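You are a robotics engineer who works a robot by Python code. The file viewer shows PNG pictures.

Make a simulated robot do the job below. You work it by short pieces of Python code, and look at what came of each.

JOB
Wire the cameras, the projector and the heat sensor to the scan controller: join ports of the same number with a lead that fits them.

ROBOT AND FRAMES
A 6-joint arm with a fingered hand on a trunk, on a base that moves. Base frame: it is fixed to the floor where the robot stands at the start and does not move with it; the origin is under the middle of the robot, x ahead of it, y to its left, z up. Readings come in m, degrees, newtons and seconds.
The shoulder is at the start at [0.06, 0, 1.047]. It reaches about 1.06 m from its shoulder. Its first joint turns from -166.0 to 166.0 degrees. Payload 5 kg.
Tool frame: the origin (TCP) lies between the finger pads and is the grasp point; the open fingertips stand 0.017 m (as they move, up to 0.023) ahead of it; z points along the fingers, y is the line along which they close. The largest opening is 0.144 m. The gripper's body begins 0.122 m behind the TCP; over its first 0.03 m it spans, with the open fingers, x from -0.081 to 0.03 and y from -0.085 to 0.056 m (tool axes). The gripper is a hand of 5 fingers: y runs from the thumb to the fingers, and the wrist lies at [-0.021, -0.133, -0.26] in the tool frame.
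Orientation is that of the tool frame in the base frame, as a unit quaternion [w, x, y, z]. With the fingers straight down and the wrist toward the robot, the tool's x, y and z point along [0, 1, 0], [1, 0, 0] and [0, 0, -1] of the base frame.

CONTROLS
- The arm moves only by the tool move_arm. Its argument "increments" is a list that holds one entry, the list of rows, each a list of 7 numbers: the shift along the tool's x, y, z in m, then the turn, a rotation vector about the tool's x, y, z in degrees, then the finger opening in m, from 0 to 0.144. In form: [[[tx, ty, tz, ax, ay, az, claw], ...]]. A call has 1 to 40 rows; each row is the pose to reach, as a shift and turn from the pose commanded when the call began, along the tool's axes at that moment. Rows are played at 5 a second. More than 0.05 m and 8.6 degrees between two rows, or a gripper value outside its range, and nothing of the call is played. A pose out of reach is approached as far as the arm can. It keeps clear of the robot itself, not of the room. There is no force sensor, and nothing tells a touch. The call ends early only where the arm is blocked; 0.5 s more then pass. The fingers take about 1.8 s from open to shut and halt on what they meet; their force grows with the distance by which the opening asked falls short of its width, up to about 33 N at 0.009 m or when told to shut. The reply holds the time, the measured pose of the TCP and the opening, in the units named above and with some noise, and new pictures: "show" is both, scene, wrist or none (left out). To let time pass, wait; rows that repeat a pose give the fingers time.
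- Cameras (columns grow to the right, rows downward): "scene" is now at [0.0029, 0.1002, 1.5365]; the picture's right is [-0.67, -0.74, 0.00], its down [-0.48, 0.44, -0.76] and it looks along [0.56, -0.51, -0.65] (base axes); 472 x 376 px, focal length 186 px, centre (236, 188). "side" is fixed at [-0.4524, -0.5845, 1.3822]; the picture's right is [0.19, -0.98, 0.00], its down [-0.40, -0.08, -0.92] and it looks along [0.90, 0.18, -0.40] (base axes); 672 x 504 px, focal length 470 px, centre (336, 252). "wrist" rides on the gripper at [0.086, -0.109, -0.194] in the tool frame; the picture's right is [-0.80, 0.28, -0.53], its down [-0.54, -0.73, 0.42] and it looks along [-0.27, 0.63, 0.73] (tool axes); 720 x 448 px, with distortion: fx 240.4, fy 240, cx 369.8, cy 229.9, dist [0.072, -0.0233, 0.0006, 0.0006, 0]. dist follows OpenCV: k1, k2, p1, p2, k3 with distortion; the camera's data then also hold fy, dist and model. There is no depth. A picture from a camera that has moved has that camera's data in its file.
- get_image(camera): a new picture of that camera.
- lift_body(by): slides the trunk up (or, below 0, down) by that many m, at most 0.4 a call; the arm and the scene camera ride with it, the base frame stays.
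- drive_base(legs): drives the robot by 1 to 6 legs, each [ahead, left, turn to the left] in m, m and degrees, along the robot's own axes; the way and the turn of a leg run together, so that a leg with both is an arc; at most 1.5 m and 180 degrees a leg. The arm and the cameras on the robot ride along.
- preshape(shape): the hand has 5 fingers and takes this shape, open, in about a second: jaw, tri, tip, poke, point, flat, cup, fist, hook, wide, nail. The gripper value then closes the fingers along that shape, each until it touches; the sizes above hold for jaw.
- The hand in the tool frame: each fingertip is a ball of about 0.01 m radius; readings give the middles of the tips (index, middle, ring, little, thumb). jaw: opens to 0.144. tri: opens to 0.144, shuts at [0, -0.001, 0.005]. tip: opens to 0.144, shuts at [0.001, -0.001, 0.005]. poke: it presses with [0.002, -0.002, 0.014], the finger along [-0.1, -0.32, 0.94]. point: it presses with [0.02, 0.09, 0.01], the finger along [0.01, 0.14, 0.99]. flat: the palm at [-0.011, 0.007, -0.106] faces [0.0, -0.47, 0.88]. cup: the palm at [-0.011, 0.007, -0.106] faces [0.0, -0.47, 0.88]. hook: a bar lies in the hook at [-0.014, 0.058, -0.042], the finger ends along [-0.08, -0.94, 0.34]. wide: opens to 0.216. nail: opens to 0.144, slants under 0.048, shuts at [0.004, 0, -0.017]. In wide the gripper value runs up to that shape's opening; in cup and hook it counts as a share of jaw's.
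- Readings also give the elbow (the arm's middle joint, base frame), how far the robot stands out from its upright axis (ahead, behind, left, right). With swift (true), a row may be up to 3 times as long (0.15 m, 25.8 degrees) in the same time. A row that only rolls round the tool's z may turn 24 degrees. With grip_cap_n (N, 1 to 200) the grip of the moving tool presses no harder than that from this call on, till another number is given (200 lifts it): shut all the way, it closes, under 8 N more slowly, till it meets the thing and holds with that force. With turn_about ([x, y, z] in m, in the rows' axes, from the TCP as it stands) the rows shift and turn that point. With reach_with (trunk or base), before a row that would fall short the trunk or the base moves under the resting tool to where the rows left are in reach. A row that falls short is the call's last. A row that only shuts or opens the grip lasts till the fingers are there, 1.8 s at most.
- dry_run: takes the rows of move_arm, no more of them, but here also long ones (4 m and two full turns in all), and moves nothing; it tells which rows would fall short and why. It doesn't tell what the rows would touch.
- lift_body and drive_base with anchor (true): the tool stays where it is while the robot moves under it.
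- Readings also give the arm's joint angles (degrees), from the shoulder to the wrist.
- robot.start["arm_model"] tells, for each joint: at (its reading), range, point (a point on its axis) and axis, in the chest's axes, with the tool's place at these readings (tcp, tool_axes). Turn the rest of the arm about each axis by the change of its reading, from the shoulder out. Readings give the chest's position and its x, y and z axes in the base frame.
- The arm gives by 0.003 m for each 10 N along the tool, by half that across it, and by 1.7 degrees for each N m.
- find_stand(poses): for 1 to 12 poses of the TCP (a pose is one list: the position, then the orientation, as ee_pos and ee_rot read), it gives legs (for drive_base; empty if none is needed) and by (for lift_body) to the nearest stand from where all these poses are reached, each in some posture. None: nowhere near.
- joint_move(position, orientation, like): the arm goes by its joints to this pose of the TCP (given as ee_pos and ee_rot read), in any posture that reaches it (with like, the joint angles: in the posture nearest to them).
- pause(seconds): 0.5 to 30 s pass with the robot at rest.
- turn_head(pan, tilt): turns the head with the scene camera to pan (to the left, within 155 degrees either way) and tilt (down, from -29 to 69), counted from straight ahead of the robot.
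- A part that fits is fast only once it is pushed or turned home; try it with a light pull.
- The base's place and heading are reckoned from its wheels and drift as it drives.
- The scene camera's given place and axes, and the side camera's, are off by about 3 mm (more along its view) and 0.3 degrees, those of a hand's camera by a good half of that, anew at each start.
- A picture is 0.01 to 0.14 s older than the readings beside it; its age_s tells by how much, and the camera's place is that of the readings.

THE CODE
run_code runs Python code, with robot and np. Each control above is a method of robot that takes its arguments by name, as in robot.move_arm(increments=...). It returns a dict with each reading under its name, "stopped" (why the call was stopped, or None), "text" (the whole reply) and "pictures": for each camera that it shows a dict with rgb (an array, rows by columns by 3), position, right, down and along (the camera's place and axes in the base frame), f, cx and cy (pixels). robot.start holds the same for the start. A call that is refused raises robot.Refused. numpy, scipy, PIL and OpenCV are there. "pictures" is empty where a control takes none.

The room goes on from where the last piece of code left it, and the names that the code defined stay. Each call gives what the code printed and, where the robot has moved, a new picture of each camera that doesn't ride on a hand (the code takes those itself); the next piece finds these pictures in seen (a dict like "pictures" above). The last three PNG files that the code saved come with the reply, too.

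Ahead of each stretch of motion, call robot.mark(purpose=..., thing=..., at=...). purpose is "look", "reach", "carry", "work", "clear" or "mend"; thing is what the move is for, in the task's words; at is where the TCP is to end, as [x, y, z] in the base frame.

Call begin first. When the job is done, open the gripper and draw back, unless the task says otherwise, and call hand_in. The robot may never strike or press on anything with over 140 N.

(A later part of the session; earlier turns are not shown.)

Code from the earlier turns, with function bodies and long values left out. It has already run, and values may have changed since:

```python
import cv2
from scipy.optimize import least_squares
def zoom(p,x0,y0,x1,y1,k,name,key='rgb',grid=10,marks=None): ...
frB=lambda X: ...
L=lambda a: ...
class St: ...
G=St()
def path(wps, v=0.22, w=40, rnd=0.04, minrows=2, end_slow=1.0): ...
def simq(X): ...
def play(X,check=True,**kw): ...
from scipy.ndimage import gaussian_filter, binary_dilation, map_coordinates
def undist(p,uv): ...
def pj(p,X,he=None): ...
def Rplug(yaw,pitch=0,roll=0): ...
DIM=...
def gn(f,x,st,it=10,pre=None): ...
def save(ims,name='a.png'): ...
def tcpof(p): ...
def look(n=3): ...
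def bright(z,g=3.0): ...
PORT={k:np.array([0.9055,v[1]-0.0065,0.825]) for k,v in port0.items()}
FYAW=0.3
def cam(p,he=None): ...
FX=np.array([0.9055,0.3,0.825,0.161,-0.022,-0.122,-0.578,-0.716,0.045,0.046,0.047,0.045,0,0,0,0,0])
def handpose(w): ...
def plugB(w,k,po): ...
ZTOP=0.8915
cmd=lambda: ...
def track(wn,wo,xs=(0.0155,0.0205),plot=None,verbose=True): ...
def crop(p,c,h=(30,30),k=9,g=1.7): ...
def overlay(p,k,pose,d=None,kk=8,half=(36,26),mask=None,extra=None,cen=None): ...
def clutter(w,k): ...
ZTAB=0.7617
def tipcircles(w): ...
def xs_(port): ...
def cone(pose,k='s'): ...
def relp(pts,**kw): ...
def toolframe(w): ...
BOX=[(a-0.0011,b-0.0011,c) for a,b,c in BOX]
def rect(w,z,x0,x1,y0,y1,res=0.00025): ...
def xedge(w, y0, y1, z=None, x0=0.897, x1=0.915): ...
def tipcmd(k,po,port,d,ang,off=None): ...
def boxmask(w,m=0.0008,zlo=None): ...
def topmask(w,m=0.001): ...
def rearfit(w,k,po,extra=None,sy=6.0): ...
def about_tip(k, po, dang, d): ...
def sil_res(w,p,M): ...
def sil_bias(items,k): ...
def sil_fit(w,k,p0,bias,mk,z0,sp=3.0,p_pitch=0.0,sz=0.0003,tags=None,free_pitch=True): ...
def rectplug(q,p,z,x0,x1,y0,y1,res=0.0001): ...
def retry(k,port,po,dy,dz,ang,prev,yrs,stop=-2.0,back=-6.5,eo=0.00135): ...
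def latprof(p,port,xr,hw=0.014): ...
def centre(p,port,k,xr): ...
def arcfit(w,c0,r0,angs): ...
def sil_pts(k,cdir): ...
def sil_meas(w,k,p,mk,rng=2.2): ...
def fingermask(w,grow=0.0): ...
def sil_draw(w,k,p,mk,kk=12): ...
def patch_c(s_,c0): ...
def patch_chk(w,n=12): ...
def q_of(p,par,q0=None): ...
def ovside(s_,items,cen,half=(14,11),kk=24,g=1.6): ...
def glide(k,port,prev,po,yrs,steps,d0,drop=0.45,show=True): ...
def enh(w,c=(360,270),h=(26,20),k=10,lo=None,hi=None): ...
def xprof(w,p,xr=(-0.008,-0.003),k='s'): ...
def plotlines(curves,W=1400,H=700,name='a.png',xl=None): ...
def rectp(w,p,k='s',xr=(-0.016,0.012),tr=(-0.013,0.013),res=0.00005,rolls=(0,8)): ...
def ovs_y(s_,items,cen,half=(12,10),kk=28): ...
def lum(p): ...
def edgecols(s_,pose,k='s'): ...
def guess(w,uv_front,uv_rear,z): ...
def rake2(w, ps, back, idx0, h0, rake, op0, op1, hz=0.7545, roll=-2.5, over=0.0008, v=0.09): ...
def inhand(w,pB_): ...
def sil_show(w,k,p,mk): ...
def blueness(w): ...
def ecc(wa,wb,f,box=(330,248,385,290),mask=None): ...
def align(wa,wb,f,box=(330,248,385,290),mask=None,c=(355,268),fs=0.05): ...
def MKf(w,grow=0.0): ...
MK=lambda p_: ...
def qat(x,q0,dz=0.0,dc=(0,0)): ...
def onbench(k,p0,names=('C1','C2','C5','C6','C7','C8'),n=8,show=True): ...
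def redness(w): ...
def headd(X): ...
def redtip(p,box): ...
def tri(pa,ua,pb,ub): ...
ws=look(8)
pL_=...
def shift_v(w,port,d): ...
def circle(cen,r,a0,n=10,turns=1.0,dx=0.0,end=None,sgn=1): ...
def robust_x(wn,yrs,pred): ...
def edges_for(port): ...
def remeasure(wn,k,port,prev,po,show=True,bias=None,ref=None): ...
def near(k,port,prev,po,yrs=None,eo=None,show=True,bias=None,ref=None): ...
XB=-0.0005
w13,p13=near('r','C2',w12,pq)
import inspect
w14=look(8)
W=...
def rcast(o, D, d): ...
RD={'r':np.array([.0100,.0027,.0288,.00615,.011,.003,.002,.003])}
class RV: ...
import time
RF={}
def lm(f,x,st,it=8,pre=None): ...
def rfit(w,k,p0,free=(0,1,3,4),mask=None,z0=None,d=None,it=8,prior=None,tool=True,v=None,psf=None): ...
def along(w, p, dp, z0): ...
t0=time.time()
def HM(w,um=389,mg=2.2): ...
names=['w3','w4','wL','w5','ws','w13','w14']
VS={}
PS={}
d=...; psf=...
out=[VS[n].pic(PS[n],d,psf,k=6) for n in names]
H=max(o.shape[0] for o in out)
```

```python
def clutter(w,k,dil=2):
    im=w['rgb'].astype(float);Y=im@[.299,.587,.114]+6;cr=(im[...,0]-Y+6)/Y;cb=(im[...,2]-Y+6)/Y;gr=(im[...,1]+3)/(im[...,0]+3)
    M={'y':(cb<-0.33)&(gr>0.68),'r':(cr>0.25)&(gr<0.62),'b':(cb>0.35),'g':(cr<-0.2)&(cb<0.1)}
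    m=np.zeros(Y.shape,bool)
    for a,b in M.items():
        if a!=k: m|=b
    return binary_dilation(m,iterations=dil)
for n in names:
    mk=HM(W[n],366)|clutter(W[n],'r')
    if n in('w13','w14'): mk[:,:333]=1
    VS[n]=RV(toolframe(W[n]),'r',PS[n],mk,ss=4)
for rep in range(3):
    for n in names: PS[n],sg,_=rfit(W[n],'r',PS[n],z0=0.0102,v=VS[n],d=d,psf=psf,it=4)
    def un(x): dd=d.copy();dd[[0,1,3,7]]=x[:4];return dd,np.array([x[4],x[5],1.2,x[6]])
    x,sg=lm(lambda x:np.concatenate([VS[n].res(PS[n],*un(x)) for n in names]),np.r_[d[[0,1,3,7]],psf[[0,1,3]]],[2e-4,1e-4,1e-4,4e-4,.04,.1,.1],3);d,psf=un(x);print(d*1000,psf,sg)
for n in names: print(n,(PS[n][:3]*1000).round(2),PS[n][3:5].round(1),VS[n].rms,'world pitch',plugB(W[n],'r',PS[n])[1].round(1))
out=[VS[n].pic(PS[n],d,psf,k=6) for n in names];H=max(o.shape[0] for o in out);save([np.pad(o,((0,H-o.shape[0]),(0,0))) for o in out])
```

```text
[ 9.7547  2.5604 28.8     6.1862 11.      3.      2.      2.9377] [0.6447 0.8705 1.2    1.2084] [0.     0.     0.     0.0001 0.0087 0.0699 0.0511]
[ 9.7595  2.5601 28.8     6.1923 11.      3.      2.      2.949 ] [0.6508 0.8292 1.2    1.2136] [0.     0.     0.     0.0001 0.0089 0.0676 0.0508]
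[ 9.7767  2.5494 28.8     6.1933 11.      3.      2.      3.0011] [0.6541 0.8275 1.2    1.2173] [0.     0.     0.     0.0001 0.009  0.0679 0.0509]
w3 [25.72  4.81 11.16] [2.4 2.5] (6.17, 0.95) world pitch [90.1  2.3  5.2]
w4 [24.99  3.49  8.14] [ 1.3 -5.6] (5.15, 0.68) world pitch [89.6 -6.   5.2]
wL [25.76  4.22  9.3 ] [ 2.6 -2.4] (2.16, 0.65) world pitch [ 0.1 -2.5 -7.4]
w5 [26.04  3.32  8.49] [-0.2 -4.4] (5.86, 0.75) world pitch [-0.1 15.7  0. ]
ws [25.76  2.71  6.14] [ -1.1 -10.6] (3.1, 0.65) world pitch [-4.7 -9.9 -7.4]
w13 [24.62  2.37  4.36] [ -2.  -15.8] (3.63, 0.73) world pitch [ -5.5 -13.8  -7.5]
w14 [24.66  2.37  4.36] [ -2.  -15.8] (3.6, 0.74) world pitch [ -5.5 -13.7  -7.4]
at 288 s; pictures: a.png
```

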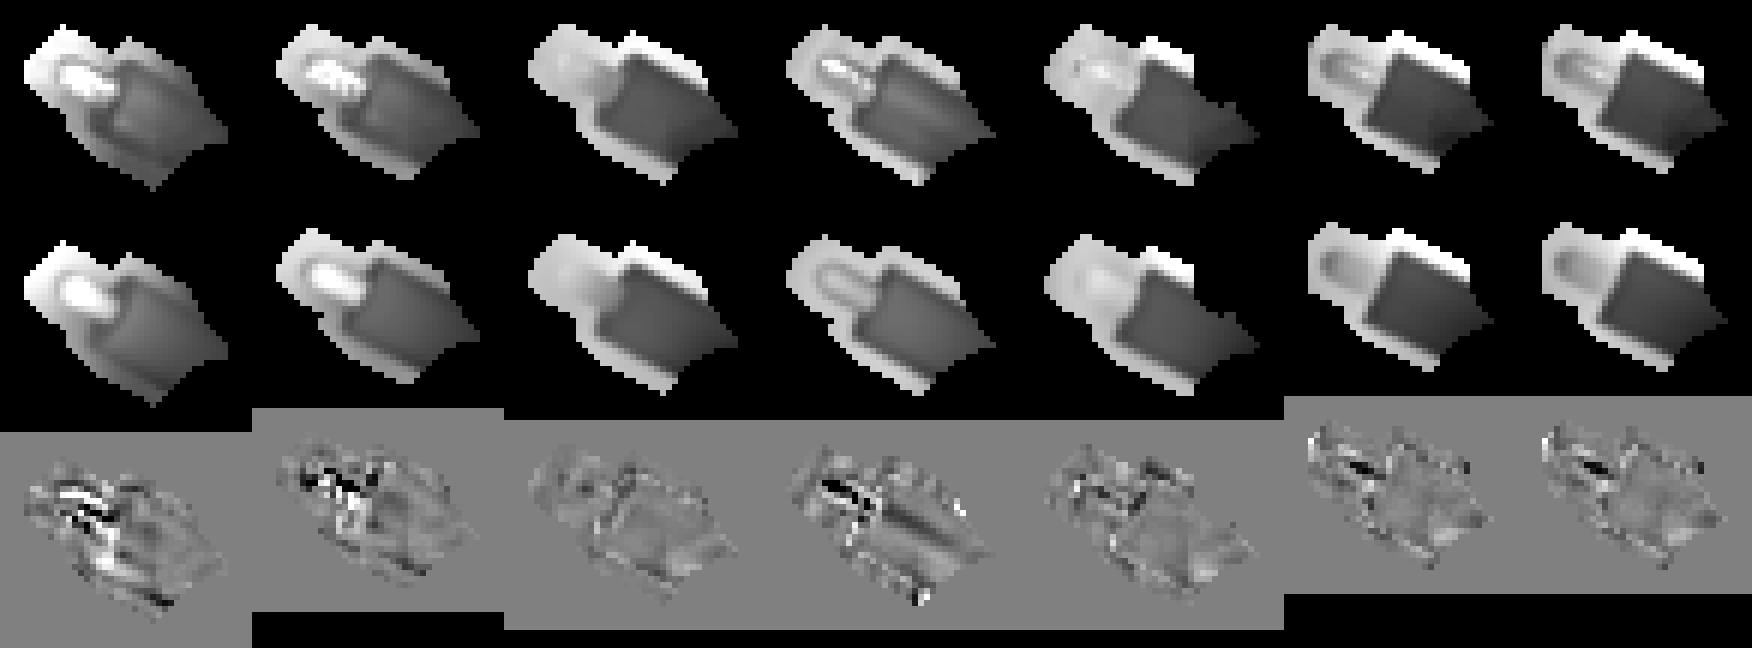

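```python
class RV2(RV):
    def __init__(s,*a,**k):
        RV.__init__(s,*a,**k);s.wy=1/2.0;s.wcc=1/1.0;pose=a[2];F=s.feats(pose,RD[s.k]);s.pin=(gaussian_filter(F[...,9],0.8)>0.12)[s.m]
    def res(s,pose,d=None,psf=None,full=False):
        d=RD[s.k] if d is None else d;a,k,b,cs=s.psf if psf is None else psf;F=s.feats(pose,d);F1=gaussian_filter(F,(a,a,0));FY=(F1+k*(F1-gaussian_filter(F1,(b,b,0))))[s.m];wt=s.wt*np.where(s.pin,s.wp,1)
        A_=FY*wt[:,None];co=np.linalg.solve(A_.T@A_+2e-3*np.eye(A_.shape[1]),A_.T@(s.Y[s.m]*wt));ry=FY@co-s.Y[s.m]
        nb=F.shape[-1];Fc=np.concatenate([F[...,[0,1,2,3,4,5,6,8,9,14]],F[...,17:].sum(-1,keepdims=True)*np.stack([np.ones((s.h,s.w)),*np.meshgrid(np.linspace(-1,1,s.w),np.linspace(-1,1,s.h))],-1)],-1)
        FC=gaussian_filter(Fc,(cs,cs,0))[s.m];A_=FC*s.wc[:,None];Rg=2e-3*np.eye(A_.shape[1]);e=np.zeros(A_.shape[1]);e[[0,7]]=[1,-1];Rg+=s.tie*np.outer(e,e)
        cc=np.linalg.solve(A_.T@A_+Rg,A_.T@(s.C[s.m]*s.wc[:,None]));rc=FC@cc-s.C[s.m];s.cc=cc;s.co=co
        if full: return ry,rc
        return np.r_[ry*wt*s.wy,(rc*s.wc[:,None]).ravel()*s.wcc]
    wp=0.0;tie=0.0
    def picc(s,pose,d=None,psf=None,k=7):
        ry,rc=s.res(pose,d,psf,True);a=np.zeros(s.m.shape);a[s.m]=rc[:,0];b=np.zeros(s.m.shape);b[s.m]=ry*~s.pin;im=np.vstack([s.C[...,0]*s.m*4,128+a*25,128+b*8]);return cv2.resize(np.clip(im,0,255).astype(np.uint8),None,fx=k,fy=k,interpolation=cv2.INTER_NEAREST)
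d=np.array([.0102,.0026,.0288,.00618,.011,.003,.002,.003]);RD['r']=d.copy();RV.psf=psf
for wy,wc in ((0.001,1),(0.5,0.001),(0.3,1)):
    o=[]
    for n in names:
        mk=HM(W[n],366)|clutter(W[n],'r')
        if n in('w13','w14'): mk[:,:333]=1
        v=RV2(toolframe(W[n]),'r',PS[n],mk,ss=4,pad=4);v.wy=wy;v.wcc=wc;p,sg,_=rfit(W[n],'r',PS[n],z0=0.0102,v=v,d=d,psf=psf,it=8);o.append((n,float(p[4].round(1)),float(p[3].round(1)),float(sg[3].round(1)),float(round(v.cc[7,0]/(v.cc[0,0]+0.5*v.cc[3,0]+0.45*v.cc[1,0]+0.85*v.cc[2,0]),2))));VS[n]=v;RF[n]=(p,v)
    print(wy,wc,o)
out=[VS[n].picc(RF[n][0],d,psf,k=6) for n in names];H=max(o.shape[0] for o in out);save([np.pad(o,((0,H-o.shape[0]),(0,0))) for o in out])
```

```text
0.001 1 [('w3', -2.8, 1.3, 0.6, 0.8), ('w4', -3.1, 1.4, 0.5, 0.86), ('wL', -7.8, -1.9, 0.3, 0.7), ('w5', -7.9, -2.5, 0.6, 0.81), ('ws', -13.5, -4.6, 0.5, 2.07), ('w13', -14.5, -4.3, 0.3, 1.67), ('w14', -14.4, -4.8, 0.2, 1.73)]
0.5 0.001 [('w3', 1.7, 4.3, 0.4, 0.77), ('w4', -6.2, 1.7, 0.3, 0.73), ('wL', -3.3, 2.3, 0.2, 0.75), ('w5', -5.1, -0.0, 0.2, 0.64), ('ws', -10.0, -0.6, 0.3, 0.18), ('w13', -17.4, -2.7, 0.2, 0.0), ('w14', -17.3, -2.5, 0.2, 0.0)]
0.3 1 [('w3', -2.5, 1.4, 0.5, 0.8), ('w4', -3.1, 1.4, 0.4, 0.87), ('wL', -6.8, -1.0, 0.3, 0.66), ('w5', -8.7, -2.8, 0.4, 0.78), ('ws', -9.9, -2.1, 0.5, 0.53), ('w13', -14.7, -3.7, 0.4, 2.13), ('w14', -14.6, -4.0, 0.3, 2.06)]
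at 288 s; pictures: a.png
```

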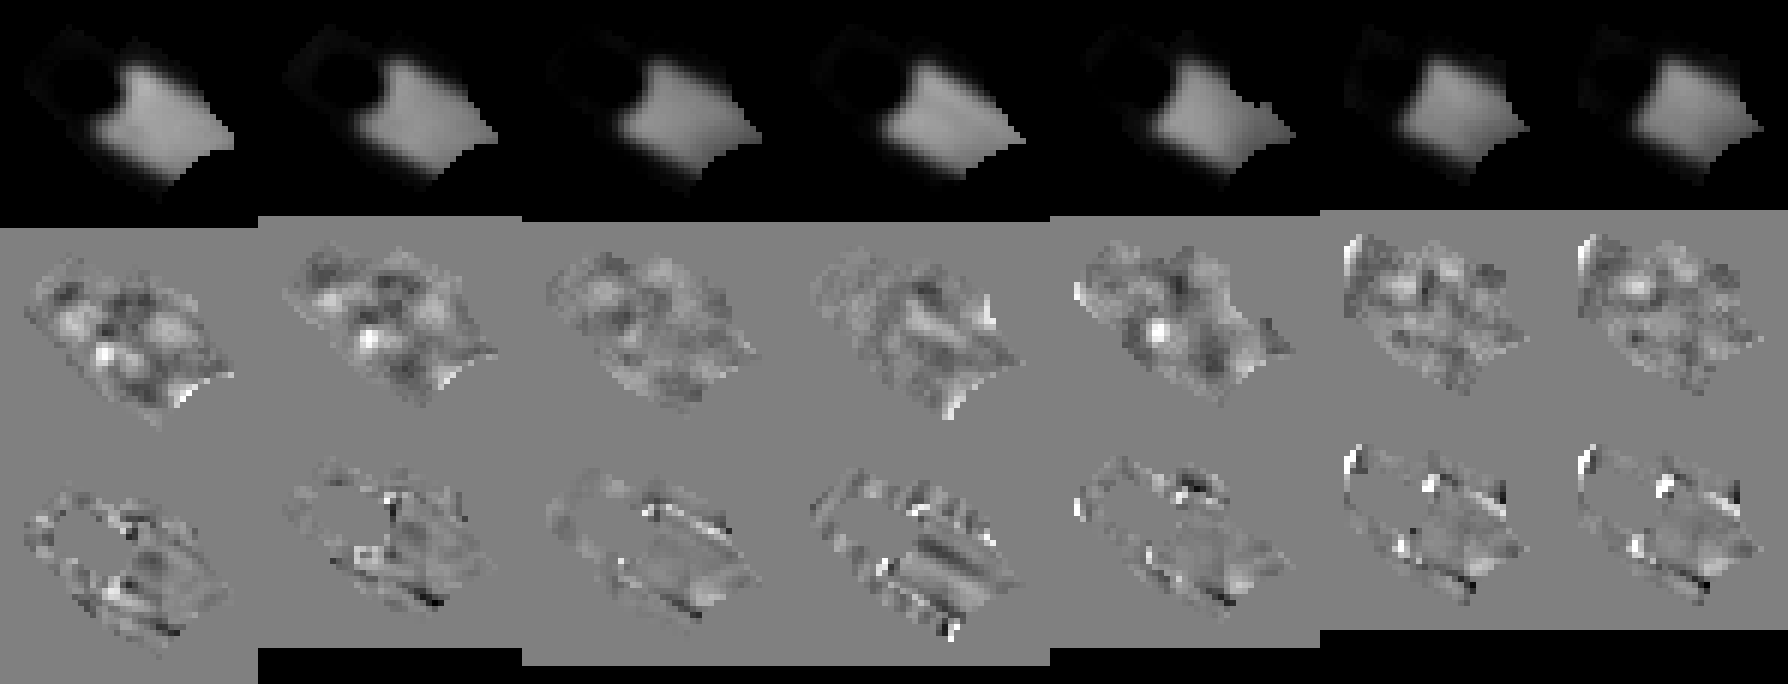

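```python
DIM['r']=list(DIM['r']);DIM['r'][0]=0.010;RD['r'][0]=0.010
def rpose(w,po,z0,k='r',extra=None,um=366,free_pitch=False):
    mk=HM(w,um)|clutter(w,k)
    if extra is not None: mk|=extra
    v=RV2(toolframe(w),k,po,mk,ss=4,pad=4);v.wy=0.001;v.wcc=1;pc,sg,_=rfit(w,k,po,z0=z0,v=v,psf=psf,it=7)
    v.wy=0.5;v.wcc=0.2;v.wp=0.35;p,_,_=rfit(w,k,po,(0,1,3),z0=z0,v=v,psf=psf,it=5);print('in hand',(p[:3]*1000).round(2),p[3:5].round(1),'colour pitch',pc[4].round(1),'+-',sg[3].round(1),v.rms);return p,pc[4]
Z0=0.0102;po=along(w14,RF['w14'][0],-13-RF['w14'][0][4],Z0);po,_=rpose(w14,po,Z0,extra=boxmask(w14,0.001));po[5]=7.3
w14['corr']=w13['corr'].copy();print('tip now',((plugB(w14,'r',po)[0]-PORT['C2'])*1000).round(1),'off',(handpose(w14)[0]-G.cp)*1000)
t=tipcmd('r',po,'C2',(-7,0,0),(0,1.0,0));print(cmd(),t)
m=about_tip('r',po,(t[3:]-G.cpar)*0.8,(2,-1,4))
X=path([[*m,0],[*t,0]],v=0.04,w=20,rnd=0.004);print(len(X),simq(X))
```

```text
in hand [24.94  2.91  5.36] [ -0.7 -13. ] colour pitch -17.6 +- 0.6 (3.78, 1.15)
tip now [-21.3   0.2  -5.3] off [ 2.3125 -2.2963 -1.1254]
[ 0.8494 -0.1712  0.813  -1.791   1.5215 -7.3026] [ 0.866  -0.1743  0.8107  0.8069 13.8187 -7.5705]
7 {'err': np.float64(0.0), 'smin': np.float64(0.086), 'dq': array([0., 2., 0., 5., 1., 6., 6.]), 'q': array([  9.,  36.,   0.,  84., -72.,  62., 100.]), 'lo': array([  8.,  36.,   0.,  70., -72.,  62.,  81.]), 'hi': array([  9.,  43.,   0.,  84., -71.,  81., 100.])}
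at 288 s; pictures: none, as the robot has not moved
```

```python
po=along(w14,po,-15.7-po[4],Z0);po,_=rpose(w14,po,Z0,extra=boxmask(w14,0.001));po[5]=7.3
OFF=np.array([0.0021,-0.0021,-0.0009])
t=tipcmd('r',po,'C2',(-7,0,0),(0,0.7,0));print(cmd(),t)
m=about_tip('r',po,(t[3:]-G.cpar)*0.8,(3,0,5))
X=path([[*m,0],[*t,0]],v=0.04,w=20,rnd=0.004)
robot.mark(purpose='mend',thing='red lead plug to port 2 of the scan controller',at=L(frB(t[:3])))
play(X)
def rnear(port,prev,po,z0,k='r',ref=None,show=True,n=6):
    wn=look(n);wn['corr']=prev['corr'].copy();rf=ws if ref is None else ref
    for i in range(3): track(wn,rf,xs=xs_(port),verbose=i==2)
    pred=handpose(wn)[0][0]-tcpof(wn)[0][0]-XB
    import warnings
    with warnings.catch_warnings():
        warnings.simplefilter('ignore');ex,e=robust_x(wn,edges_for(port),pred)
    c,Rc=cam(wn);wn['corr'][:3]-=Rc.T@np.array([ex,0,0]);good=np.abs(e-ex)<0.0004
    try: pf,pc=rpose(wn,po,z0,k,extra=boxmask(wn,0.001))
    except Exception as ex_: pf=po.copy();print('no fit',ex_)
    t,a=plugB(wn,k,pf);t0,a0=plugB(wn,k,po)
    print('dev',((G.mp-G.cp)*1000).round(1),'tips',(G.tips.ravel()*1000).round(1),'hand-cmd',((handpose(wn)[0]-G.cp)*1000).round(2),'edges',good.sum(),'of',len(e),'ex',round(ex*1000,2))
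    print('plug change',((pf-po)[[0,1,3]]*[1000,1000,1]).round(2),'>> tip',((t-PORT[port])*1000).round(2),a.round(1),'if unmoved',((t0-PORT[port])*1000).round(2))
    fl=np.r_[PORT[port],FYAW,0,0]
    if show: save([overlay(wn,k,fl,kk=10,half=(36,28),cen=(362,275),extra=cone(fl,k)),crop(wn,(362,275),(36,28),10,1.6)],'a.png')
    return wn,pf
w15,pf=rnear('C2',w13,po,Z0)
```

```text
in hand [24.83  2.39  4.34] [ -2.  -15.7] colour pitch -19.3 +- 0.7 (3.3, 1.2)
[ 0.8494 -0.1712  0.813  -1.791   1.5215 -7.3026] [ 0.8661 -0.1742  0.811   2.067  16.0528 -7.9547]
track n 32 dy,dz mm [ 0. -0.] roll -0.0 last [-0.    0.    0.01] tip sig mm [0.13 0.1 ] rms deg 0.057 angles [10. 74.]
in hand [24.6   2.39  4.41] [ -2.  -15.7] colour pitch -14.9 +- 0.3 (8.21, 1.51)
dev [ 0.8  0.3 -1.9] tips [  5.   10.9 -17.    4.2 -15.4 -17.5] hand-cmd [-1.64 -1.95 -2.36] edges 1 of 26 ex 2.89
plug change [-0.23 -0.    0.01] >> tip [-10.99  -0.06  -1.35] [0.1 0.9 0. ] if unmoved [-10.75  -0.05  -1.35]
at 290 s; pictures: scene, side, a.png
```

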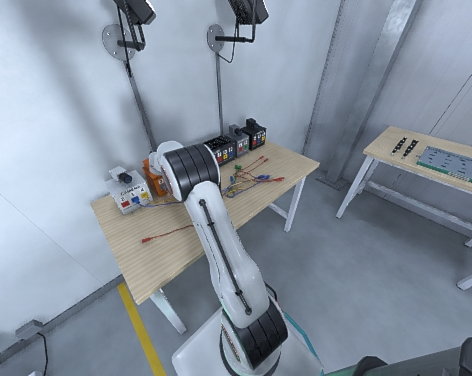

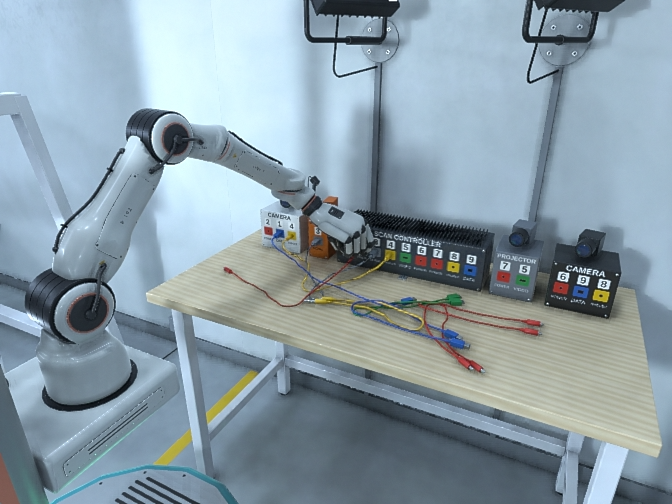

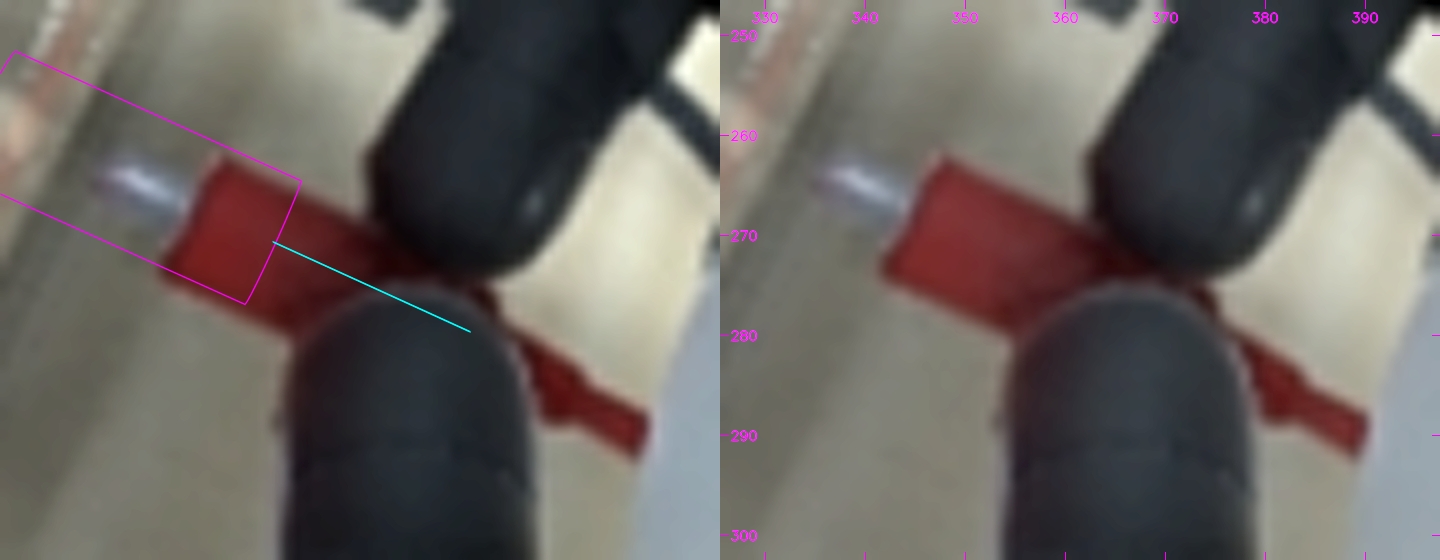

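```python
c,Rc=cam(w15);w15['corr'][:3]+=Rc.T@np.array([0.00289,0,0]);print(cam(w15)[0],FX[0],(plugB(w15,'r',pf)[0]-PORT['C2'])*1000)
def facept(y,z,dx=0): return np.array([FX[0]-np.tan(np.radians(FYAW))*y+dx,y,z])
print(PORT['C2'],facept(PORT['C2'][1],0.821))
z=np.ascontiguousarray(bright(zoom(w15,270,130,400,370,5,None),1.8));z0=z.copy();P=lambda X:((pj(w15,X)-[270,130]+.5)*5*16).astype(np.int32)
for zz,col in((ZTOP,(255,0,255)),(ZTAB,(0,255,255))): cv2.polylines(z,[P(np.array([facept(y,zz) for y in np.arange(-0.5,-0.08,0.01)]))],False,col,1,cv2.LINE_AA,4)
for k in ['C1','C2','C3','C4']: cv2.circle(z,tuple(P(PORT[k])),48,(0,255,0),1,cv2.LINE_AA,4)
save([z0,z]);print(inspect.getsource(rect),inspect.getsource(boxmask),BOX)
```

```text
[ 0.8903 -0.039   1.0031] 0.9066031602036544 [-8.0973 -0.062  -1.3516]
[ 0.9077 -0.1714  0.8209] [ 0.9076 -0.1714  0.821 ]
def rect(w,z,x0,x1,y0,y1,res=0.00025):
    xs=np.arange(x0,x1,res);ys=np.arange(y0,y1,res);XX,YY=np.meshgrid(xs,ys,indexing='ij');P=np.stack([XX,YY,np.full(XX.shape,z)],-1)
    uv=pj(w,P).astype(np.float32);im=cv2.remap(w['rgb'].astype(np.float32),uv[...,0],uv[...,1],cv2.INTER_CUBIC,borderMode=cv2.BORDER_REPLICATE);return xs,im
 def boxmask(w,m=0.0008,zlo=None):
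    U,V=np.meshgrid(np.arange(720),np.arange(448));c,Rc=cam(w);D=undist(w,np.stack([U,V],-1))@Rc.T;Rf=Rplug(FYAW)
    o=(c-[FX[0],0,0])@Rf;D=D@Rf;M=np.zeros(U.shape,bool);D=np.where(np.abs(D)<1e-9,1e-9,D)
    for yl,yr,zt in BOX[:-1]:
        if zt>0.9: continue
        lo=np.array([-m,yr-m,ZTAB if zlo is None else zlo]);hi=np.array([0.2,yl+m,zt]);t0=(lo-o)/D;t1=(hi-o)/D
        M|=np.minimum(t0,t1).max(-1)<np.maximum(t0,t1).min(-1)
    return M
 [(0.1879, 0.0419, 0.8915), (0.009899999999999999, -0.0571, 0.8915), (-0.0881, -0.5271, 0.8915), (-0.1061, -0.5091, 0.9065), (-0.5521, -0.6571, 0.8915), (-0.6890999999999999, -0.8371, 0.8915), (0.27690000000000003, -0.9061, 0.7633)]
at 290 s; pictures: a.png
```

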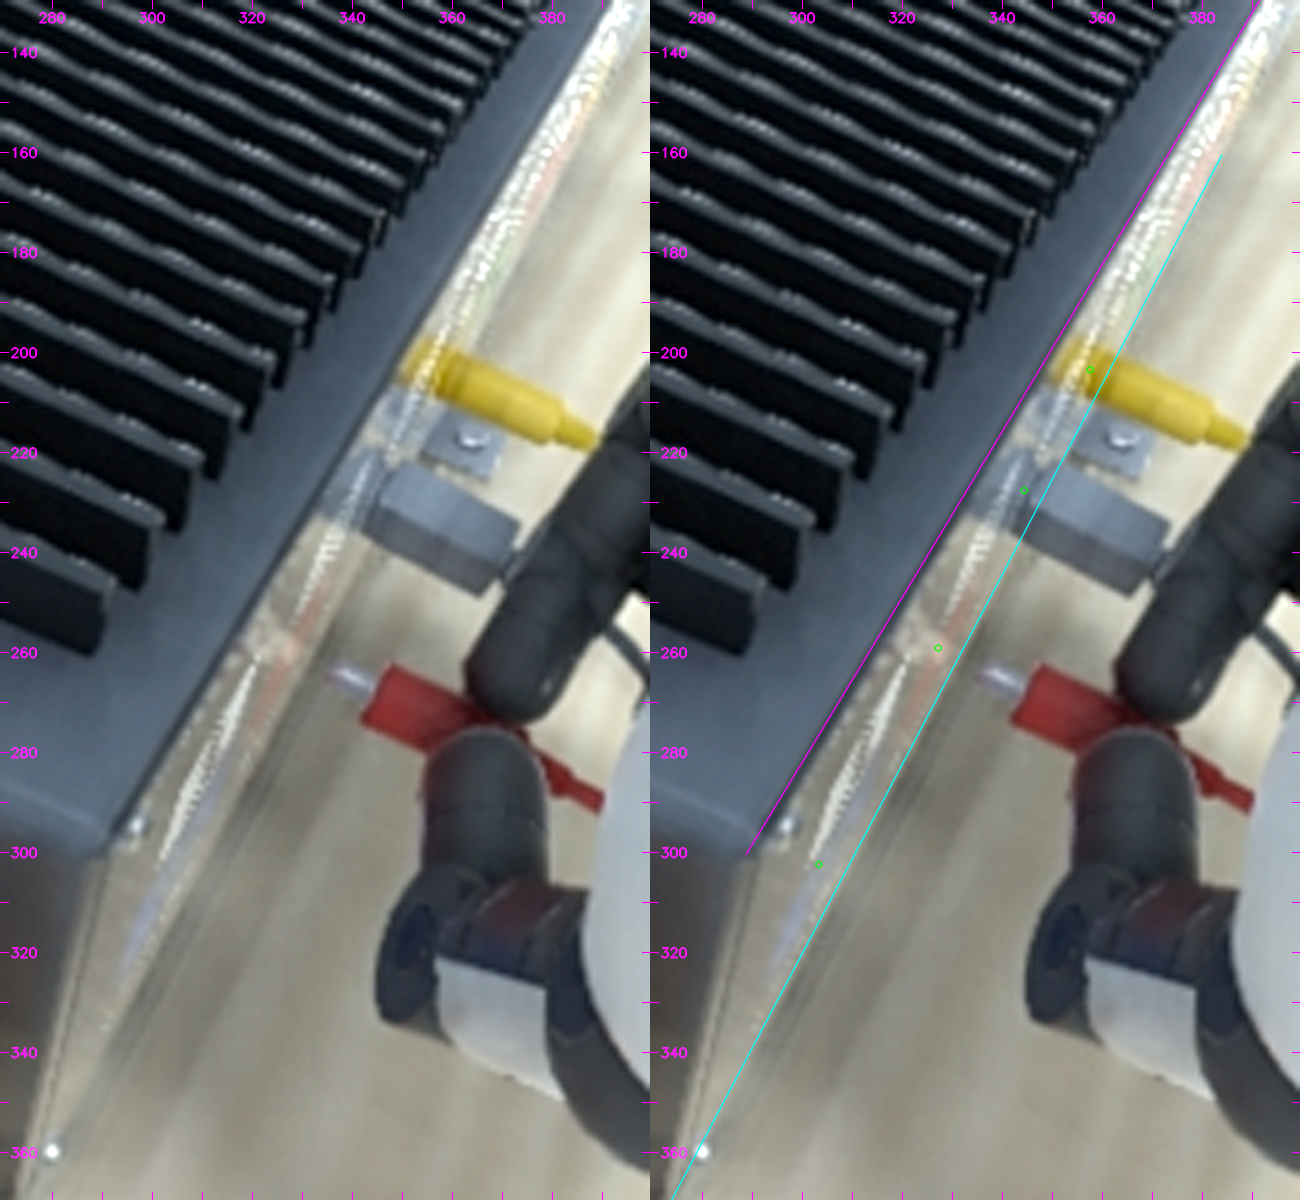

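```python
def rnear(port,prev,po,z0,k='r',ref=None,show=True,n=6):
    wn=look(n);wn['corr']=prev['corr'].copy();rf=ws if ref is None else ref
    for i in range(2): track(wn,rf,xs=xs_(port),verbose=False)
    import warnings
    with warnings.catch_warnings():
        warnings.simplefilter('ignore');e=np.array([xedge(wn,*yr)[0]-FX[0] for yr in edges_for(port)])
    try: pf,pc=rpose(wn,po,z0,k,extra=boxmask(wn,0.001))
    except Exception as ex_: pf=po.copy();print('no fit',ex_)
    t,a=plugB(wn,k,pf);t0,a0=plugB(wn,k,po)
    print('dev',((G.mp-G.cp)*1000).round(1),'tips',(G.tips.ravel()*1000).round(1),'hand-cmd',((handpose(wn)[0]-G.cp)*1000).round(2),'edge',(np.nanpercentile(e,[25,50,75])*1000).round(2),'cam x',round((cam(wn)[0][0]-PORT[port][0])*1000,1))
    print('plug change',((pf-po)[[0,1,3]]*[1000,1000,1]).round(2),'>> tip',((t-PORT[port])*1000).round(2),a.round(1),'if unmoved',((t0-PORT[port])*1000).round(2))
    fl=np.r_[PORT[port],FYAW,0,0]
    if show: save([overlay(wn,k,fl,kk=10,half=(36,28),cen=(357,272),extra=cone(fl,k)),crop(wn,(357,272),(36,28),10,1.6)],'a.png')
    return wn,pf
print([round((xedge(w15,*yr)[0]-FX[0])*1000,2) for yr in edges_for('C2')])
po=pf.copy();relp([(2,0.05,0.9),(4.4,0.05,1.4),(5.6,0.05,1.4)])
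w16,pf=rnear('C2',w15,po,Z0)
```

```text
[np.float64(-0.62), np.float64(-0.65), np.float64(-7.45), np.float64(4.24), np.float64(-1.14), np.float64(-1.11), np.float64(-1.13), np.float64(-1.21), np.float64(-1.13), np.float64(-1.12), np.float64(-1.07), np.float64(-1.17), np.float64(-1.18), np.float64(-1.16), np.float64(-1.11), np.float64(-1.2), np.float64(-1.06), np.float64(-0.99), np.float64(-1.13), np.float64(-1.11), np.float64(-4.37), np.float64(-1.24), np.float64(-1.03), np.float64(-1.17), np.float64(-1.05), np.float64(-1.15)]
in hand [24.56  2.34  4.42] [ -2.4 -15.7] colour pitch -14.5 +- 0.3 (10.59, 2.39)
dev [ 0.5 -2.1 -1.1] tips [  5.   10.9 -17.    4.2 -15.4 -17.5] hand-cmd [ 0.92 -2.64 -1.64] edge [-1.4  -1.36 -1.31] cam x -11.9
plug change [-0.04 -0.05 -0.46] >> tip [-2.86 -0.82  0.75] [-0.4  0.9  0.2] if unmoved [-2.82 -0.7   0.74]
at 291 s; pictures: scene, side, a.png
```

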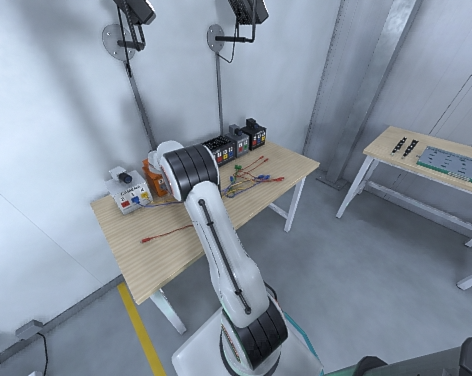

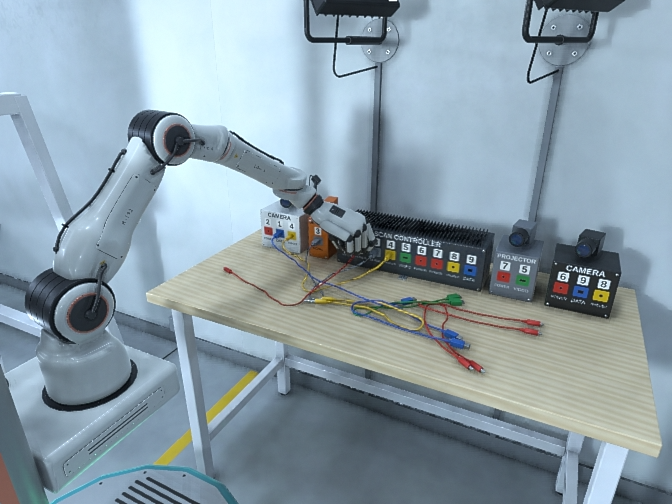

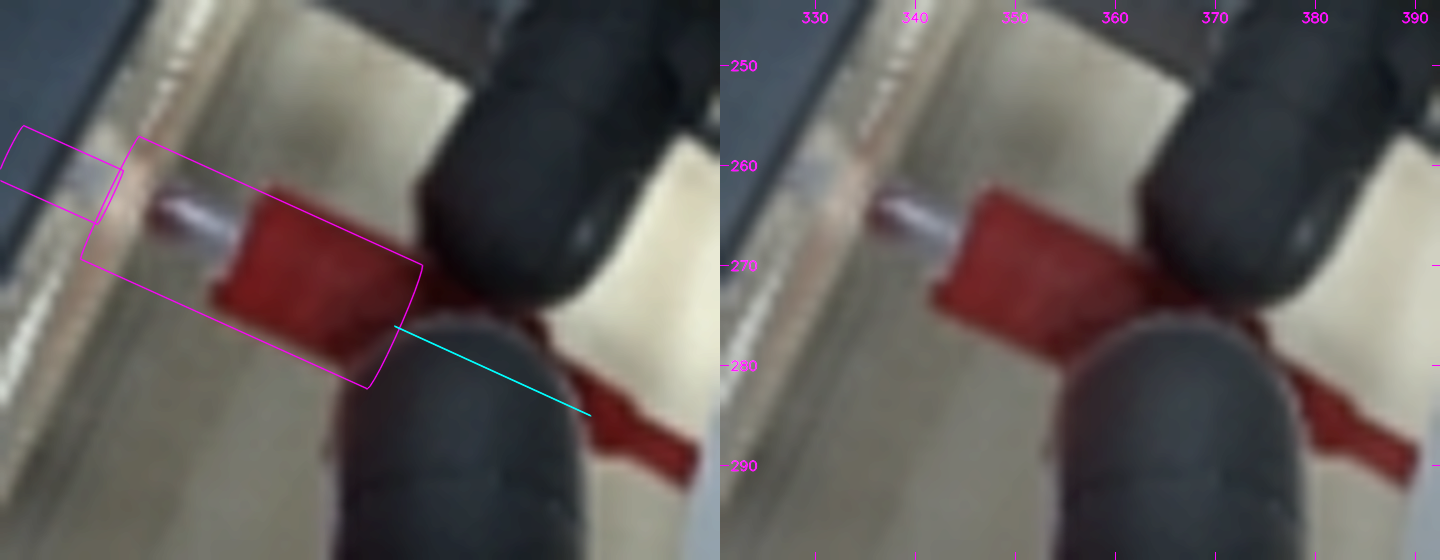

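```python
robot.mark(purpose='work',thing='red lead plug into port 2 of the scan controller',at=L(frB(G.cp+[0.015,0,0])))
po=pf.copy();relp([(1.0,0.7,-0.8),(2.4,0.7,-0.9),(3.8,0.7,-0.9),(5.0,0.7,-0.9)])
w17,pf=rnear('C2',w16,po,Z0)
```

```text
in hand [24.33  2.49  4.48] [ -1.1 -15.7] colour pitch -13.0 +- 0.6 (6.64, 1.61)
dev [ 1.1 -2.1 -2.3] tips [  5.   10.9 -17.    2.5 -15.1 -17.1] hand-cmd [ 1.49 -3.49 -2.53] edge [0.97 1.08 1.14] cam x -6.5
plug change [-0.22  0.15  1.34] >> tip [ 2.47 -0.53 -1.1 ] [ 1.   0.7 -0.2] if unmoved [ 2.71 -0.89 -1.05]
at 292 s; pictures: scene, side, a.png
```

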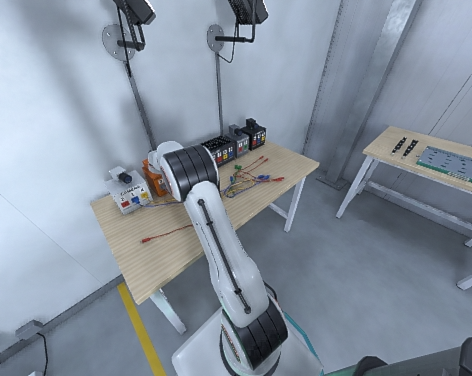

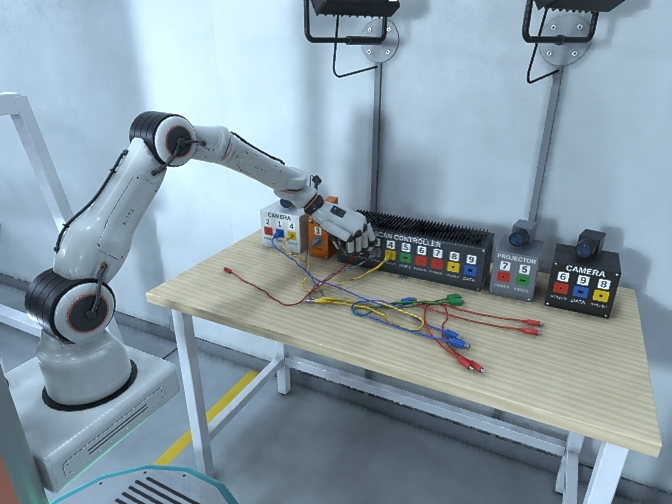

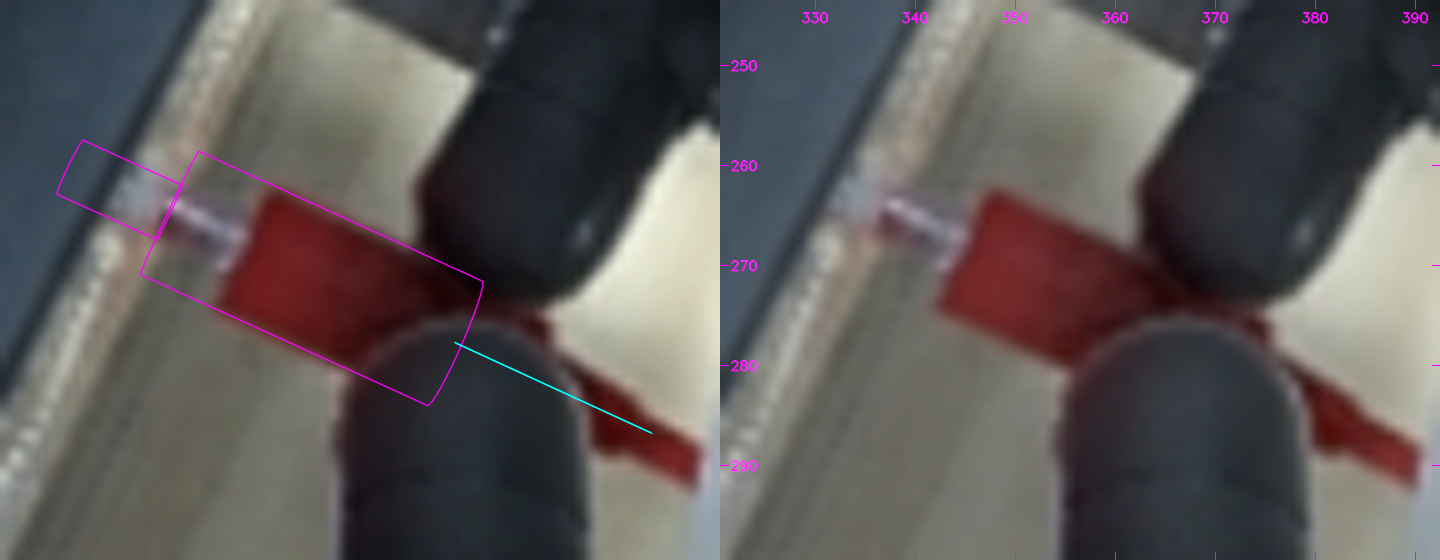

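```python
po=pf.copy();relp([(1.5,0.3,0.5),(3.0,0.5,0.9),(4.5,0.5,0.9)])
w18,pf=rnear('C2',w17,po,Z0)
```

```text
in hand [23.98  3.04  4.58] [  0.6 -15.7] colour pitch -16.5 +- 0.6 (7.76, 1.85)
dev [-1.5 -3.9 -0.8] tips [  5.   10.9 -17.    2.5 -15.1 -17.1] hand-cmd [-1.07 -3.64 -1.93] edge [-0.63 -0.47 -0.4 ] cam x -3.9
plug change [-0.35  0.55  1.73] >> tip [4.04 0.55 0.25] [ 2.4  0.4 -0.6] if unmoved [ 4.43 -0.27  0.37]
at 293 s; pictures: scene, side, a.png
```

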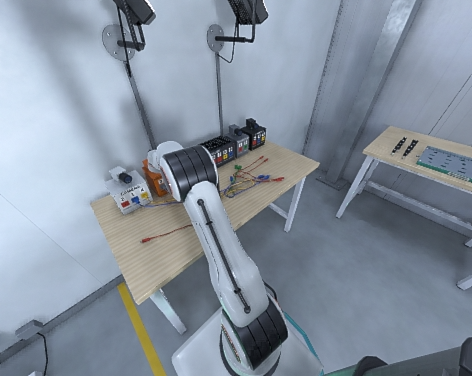

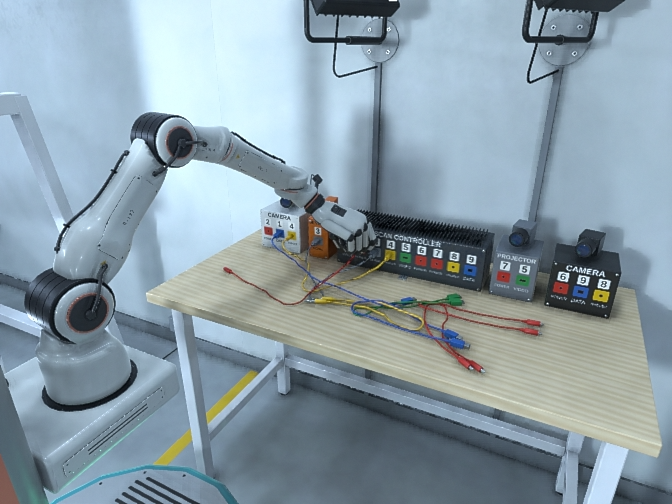

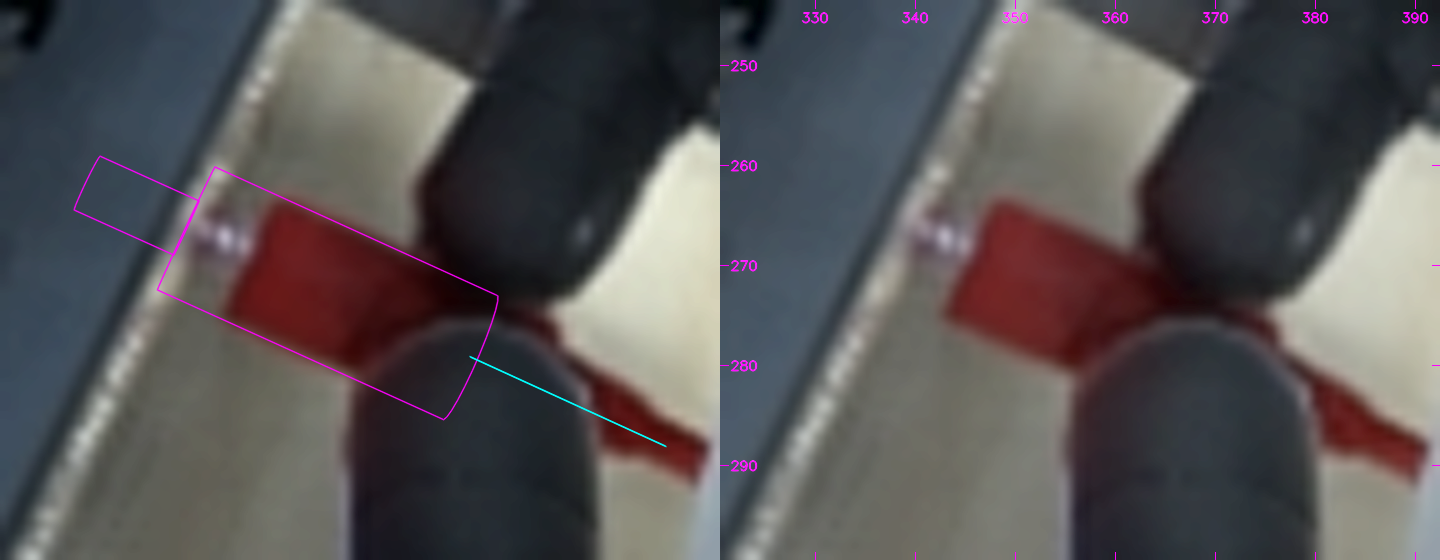

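```python
po=pf.copy();relp([(1.5,0.4,0),(3.0,0.7,0),(4.5,0.7,0)],grip_cap_n=18)
w19,pf=rnear('C2',w18,po,Z0)
```

```text
in hand [23.56  2.32  4.7 ] [ -0.2 -15.7] colour pitch -14.6 +- 0.6 (8.28, 1.65)
dev [-1.8 -2.9 -1.4] tips [  4.7  11.6 -14.4   2.6 -14.1 -17.6] hand-cmd [-1.42 -3.78 -2.44] edge [-0.76 -0.62 -0.55] cam x -0.1
plug change [-0.41 -0.72 -0.89] >> tip [ 7.77  0.31 -0.11] [ 1.7  0.6 -0.4] if unmoved [ 8.17  1.18 -0.22]
at 294 s; pictures: scene, side, a.png
```

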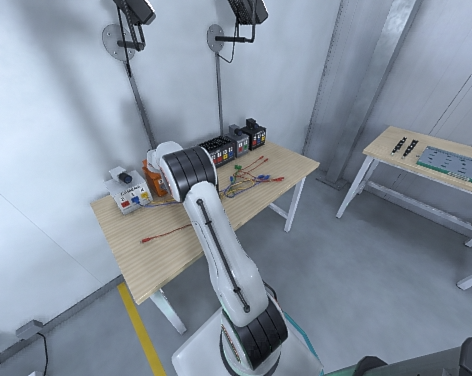

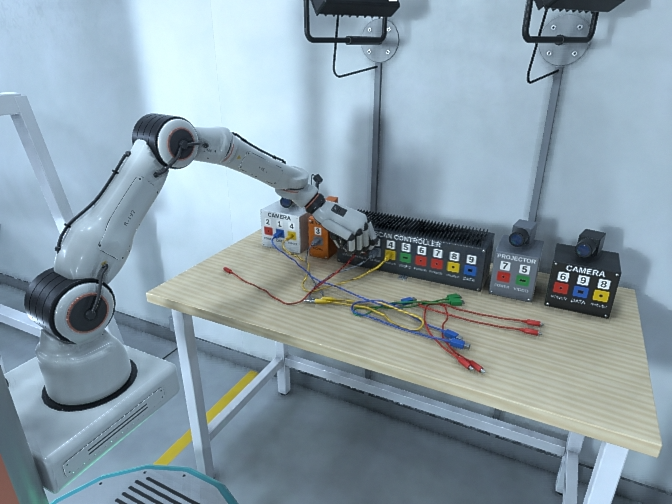

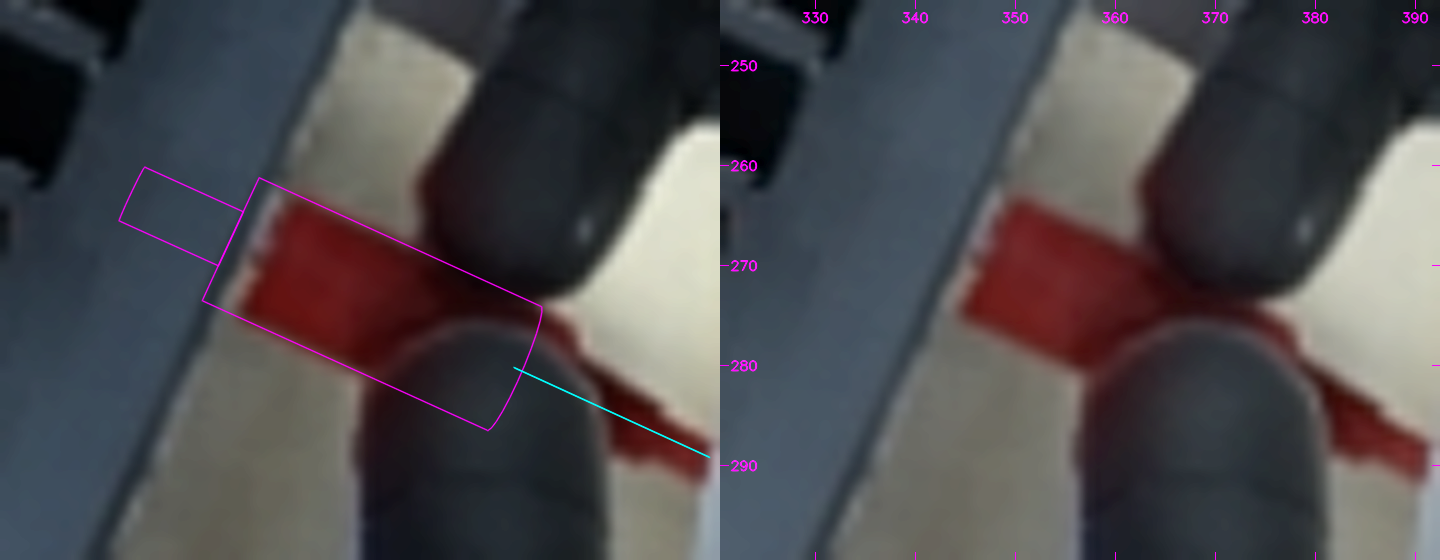

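```python
po=pf.copy();relp([(1.5,0.2,0),(3.0,0.3,0),(4.5,0.3,0),(5.5,0.3,0)])
w20,pf=rnear('C2',w19,po,Z0)
```

```text
in hand [22.76  2.39  4.93] [  0.  -15.7] colour pitch -15.0 +- 1.3 (2.56, 1.13)
dev [-3.  -2.  -0.4] tips [  4.7  11.6 -14.4   1.2 -14.7 -18.4] hand-cmd [-2.61 -4.2  -2.42] edge [-5.81  0.73  0.87] cam x 4.0
plug change [-0.8   0.07  0.27] >> tip [11.22  0.28 -0.07] [ 1.9  0.6 -0.4] if unmoved [12.06  0.19 -0.04]
at 295 s; pictures: scene, side, a.png
```

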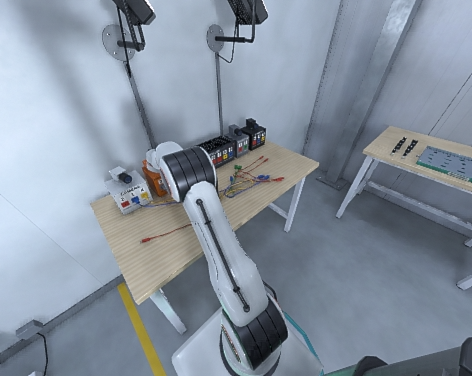

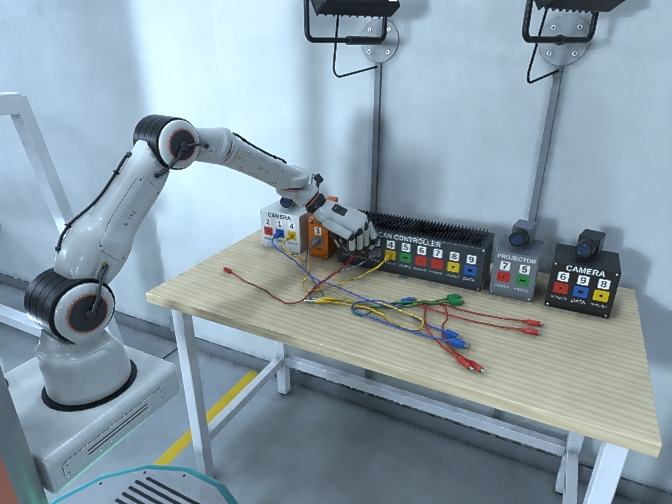

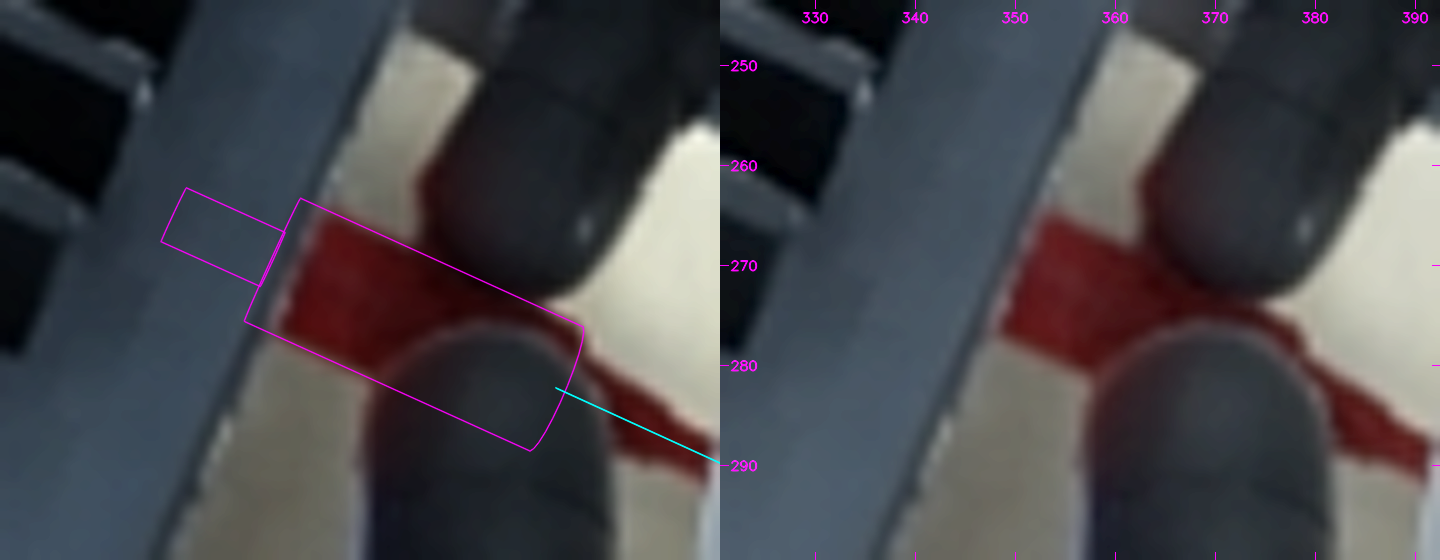

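```python
po=pf.copy();relp([(1.6,0,0),(1.6,0,0),(-2.0,0,0),(-5.2,0,0)])
relp([(0,0,0),(-2.5,0,0),(-4.5,0,0)],grip_cap_n=3)
w21,pf=rnear('C2',w20,po,Z0)
```

```text
in hand [22.75  1.46  4.92] [ -4.  -15.7] colour pitch -5.8 +- 1.0 (2.81, 1.65)
dev [ 3.6 -0.4 -0.7] tips [  4.7  11.6 -14.4   4.6 -15.5 -17.1] hand-cmd [ 3.97 -2.42 -1.58] edge [0.77 0.92 0.99] cam x 0.5
plug change [-0.01 -0.94 -4.02] >> tip [8.13 0.6  0.91] [-1.6  1.   0.6] if unmoved [8.1  2.2  0.71]
at 297 s; pictures: scene, side, a.png
```

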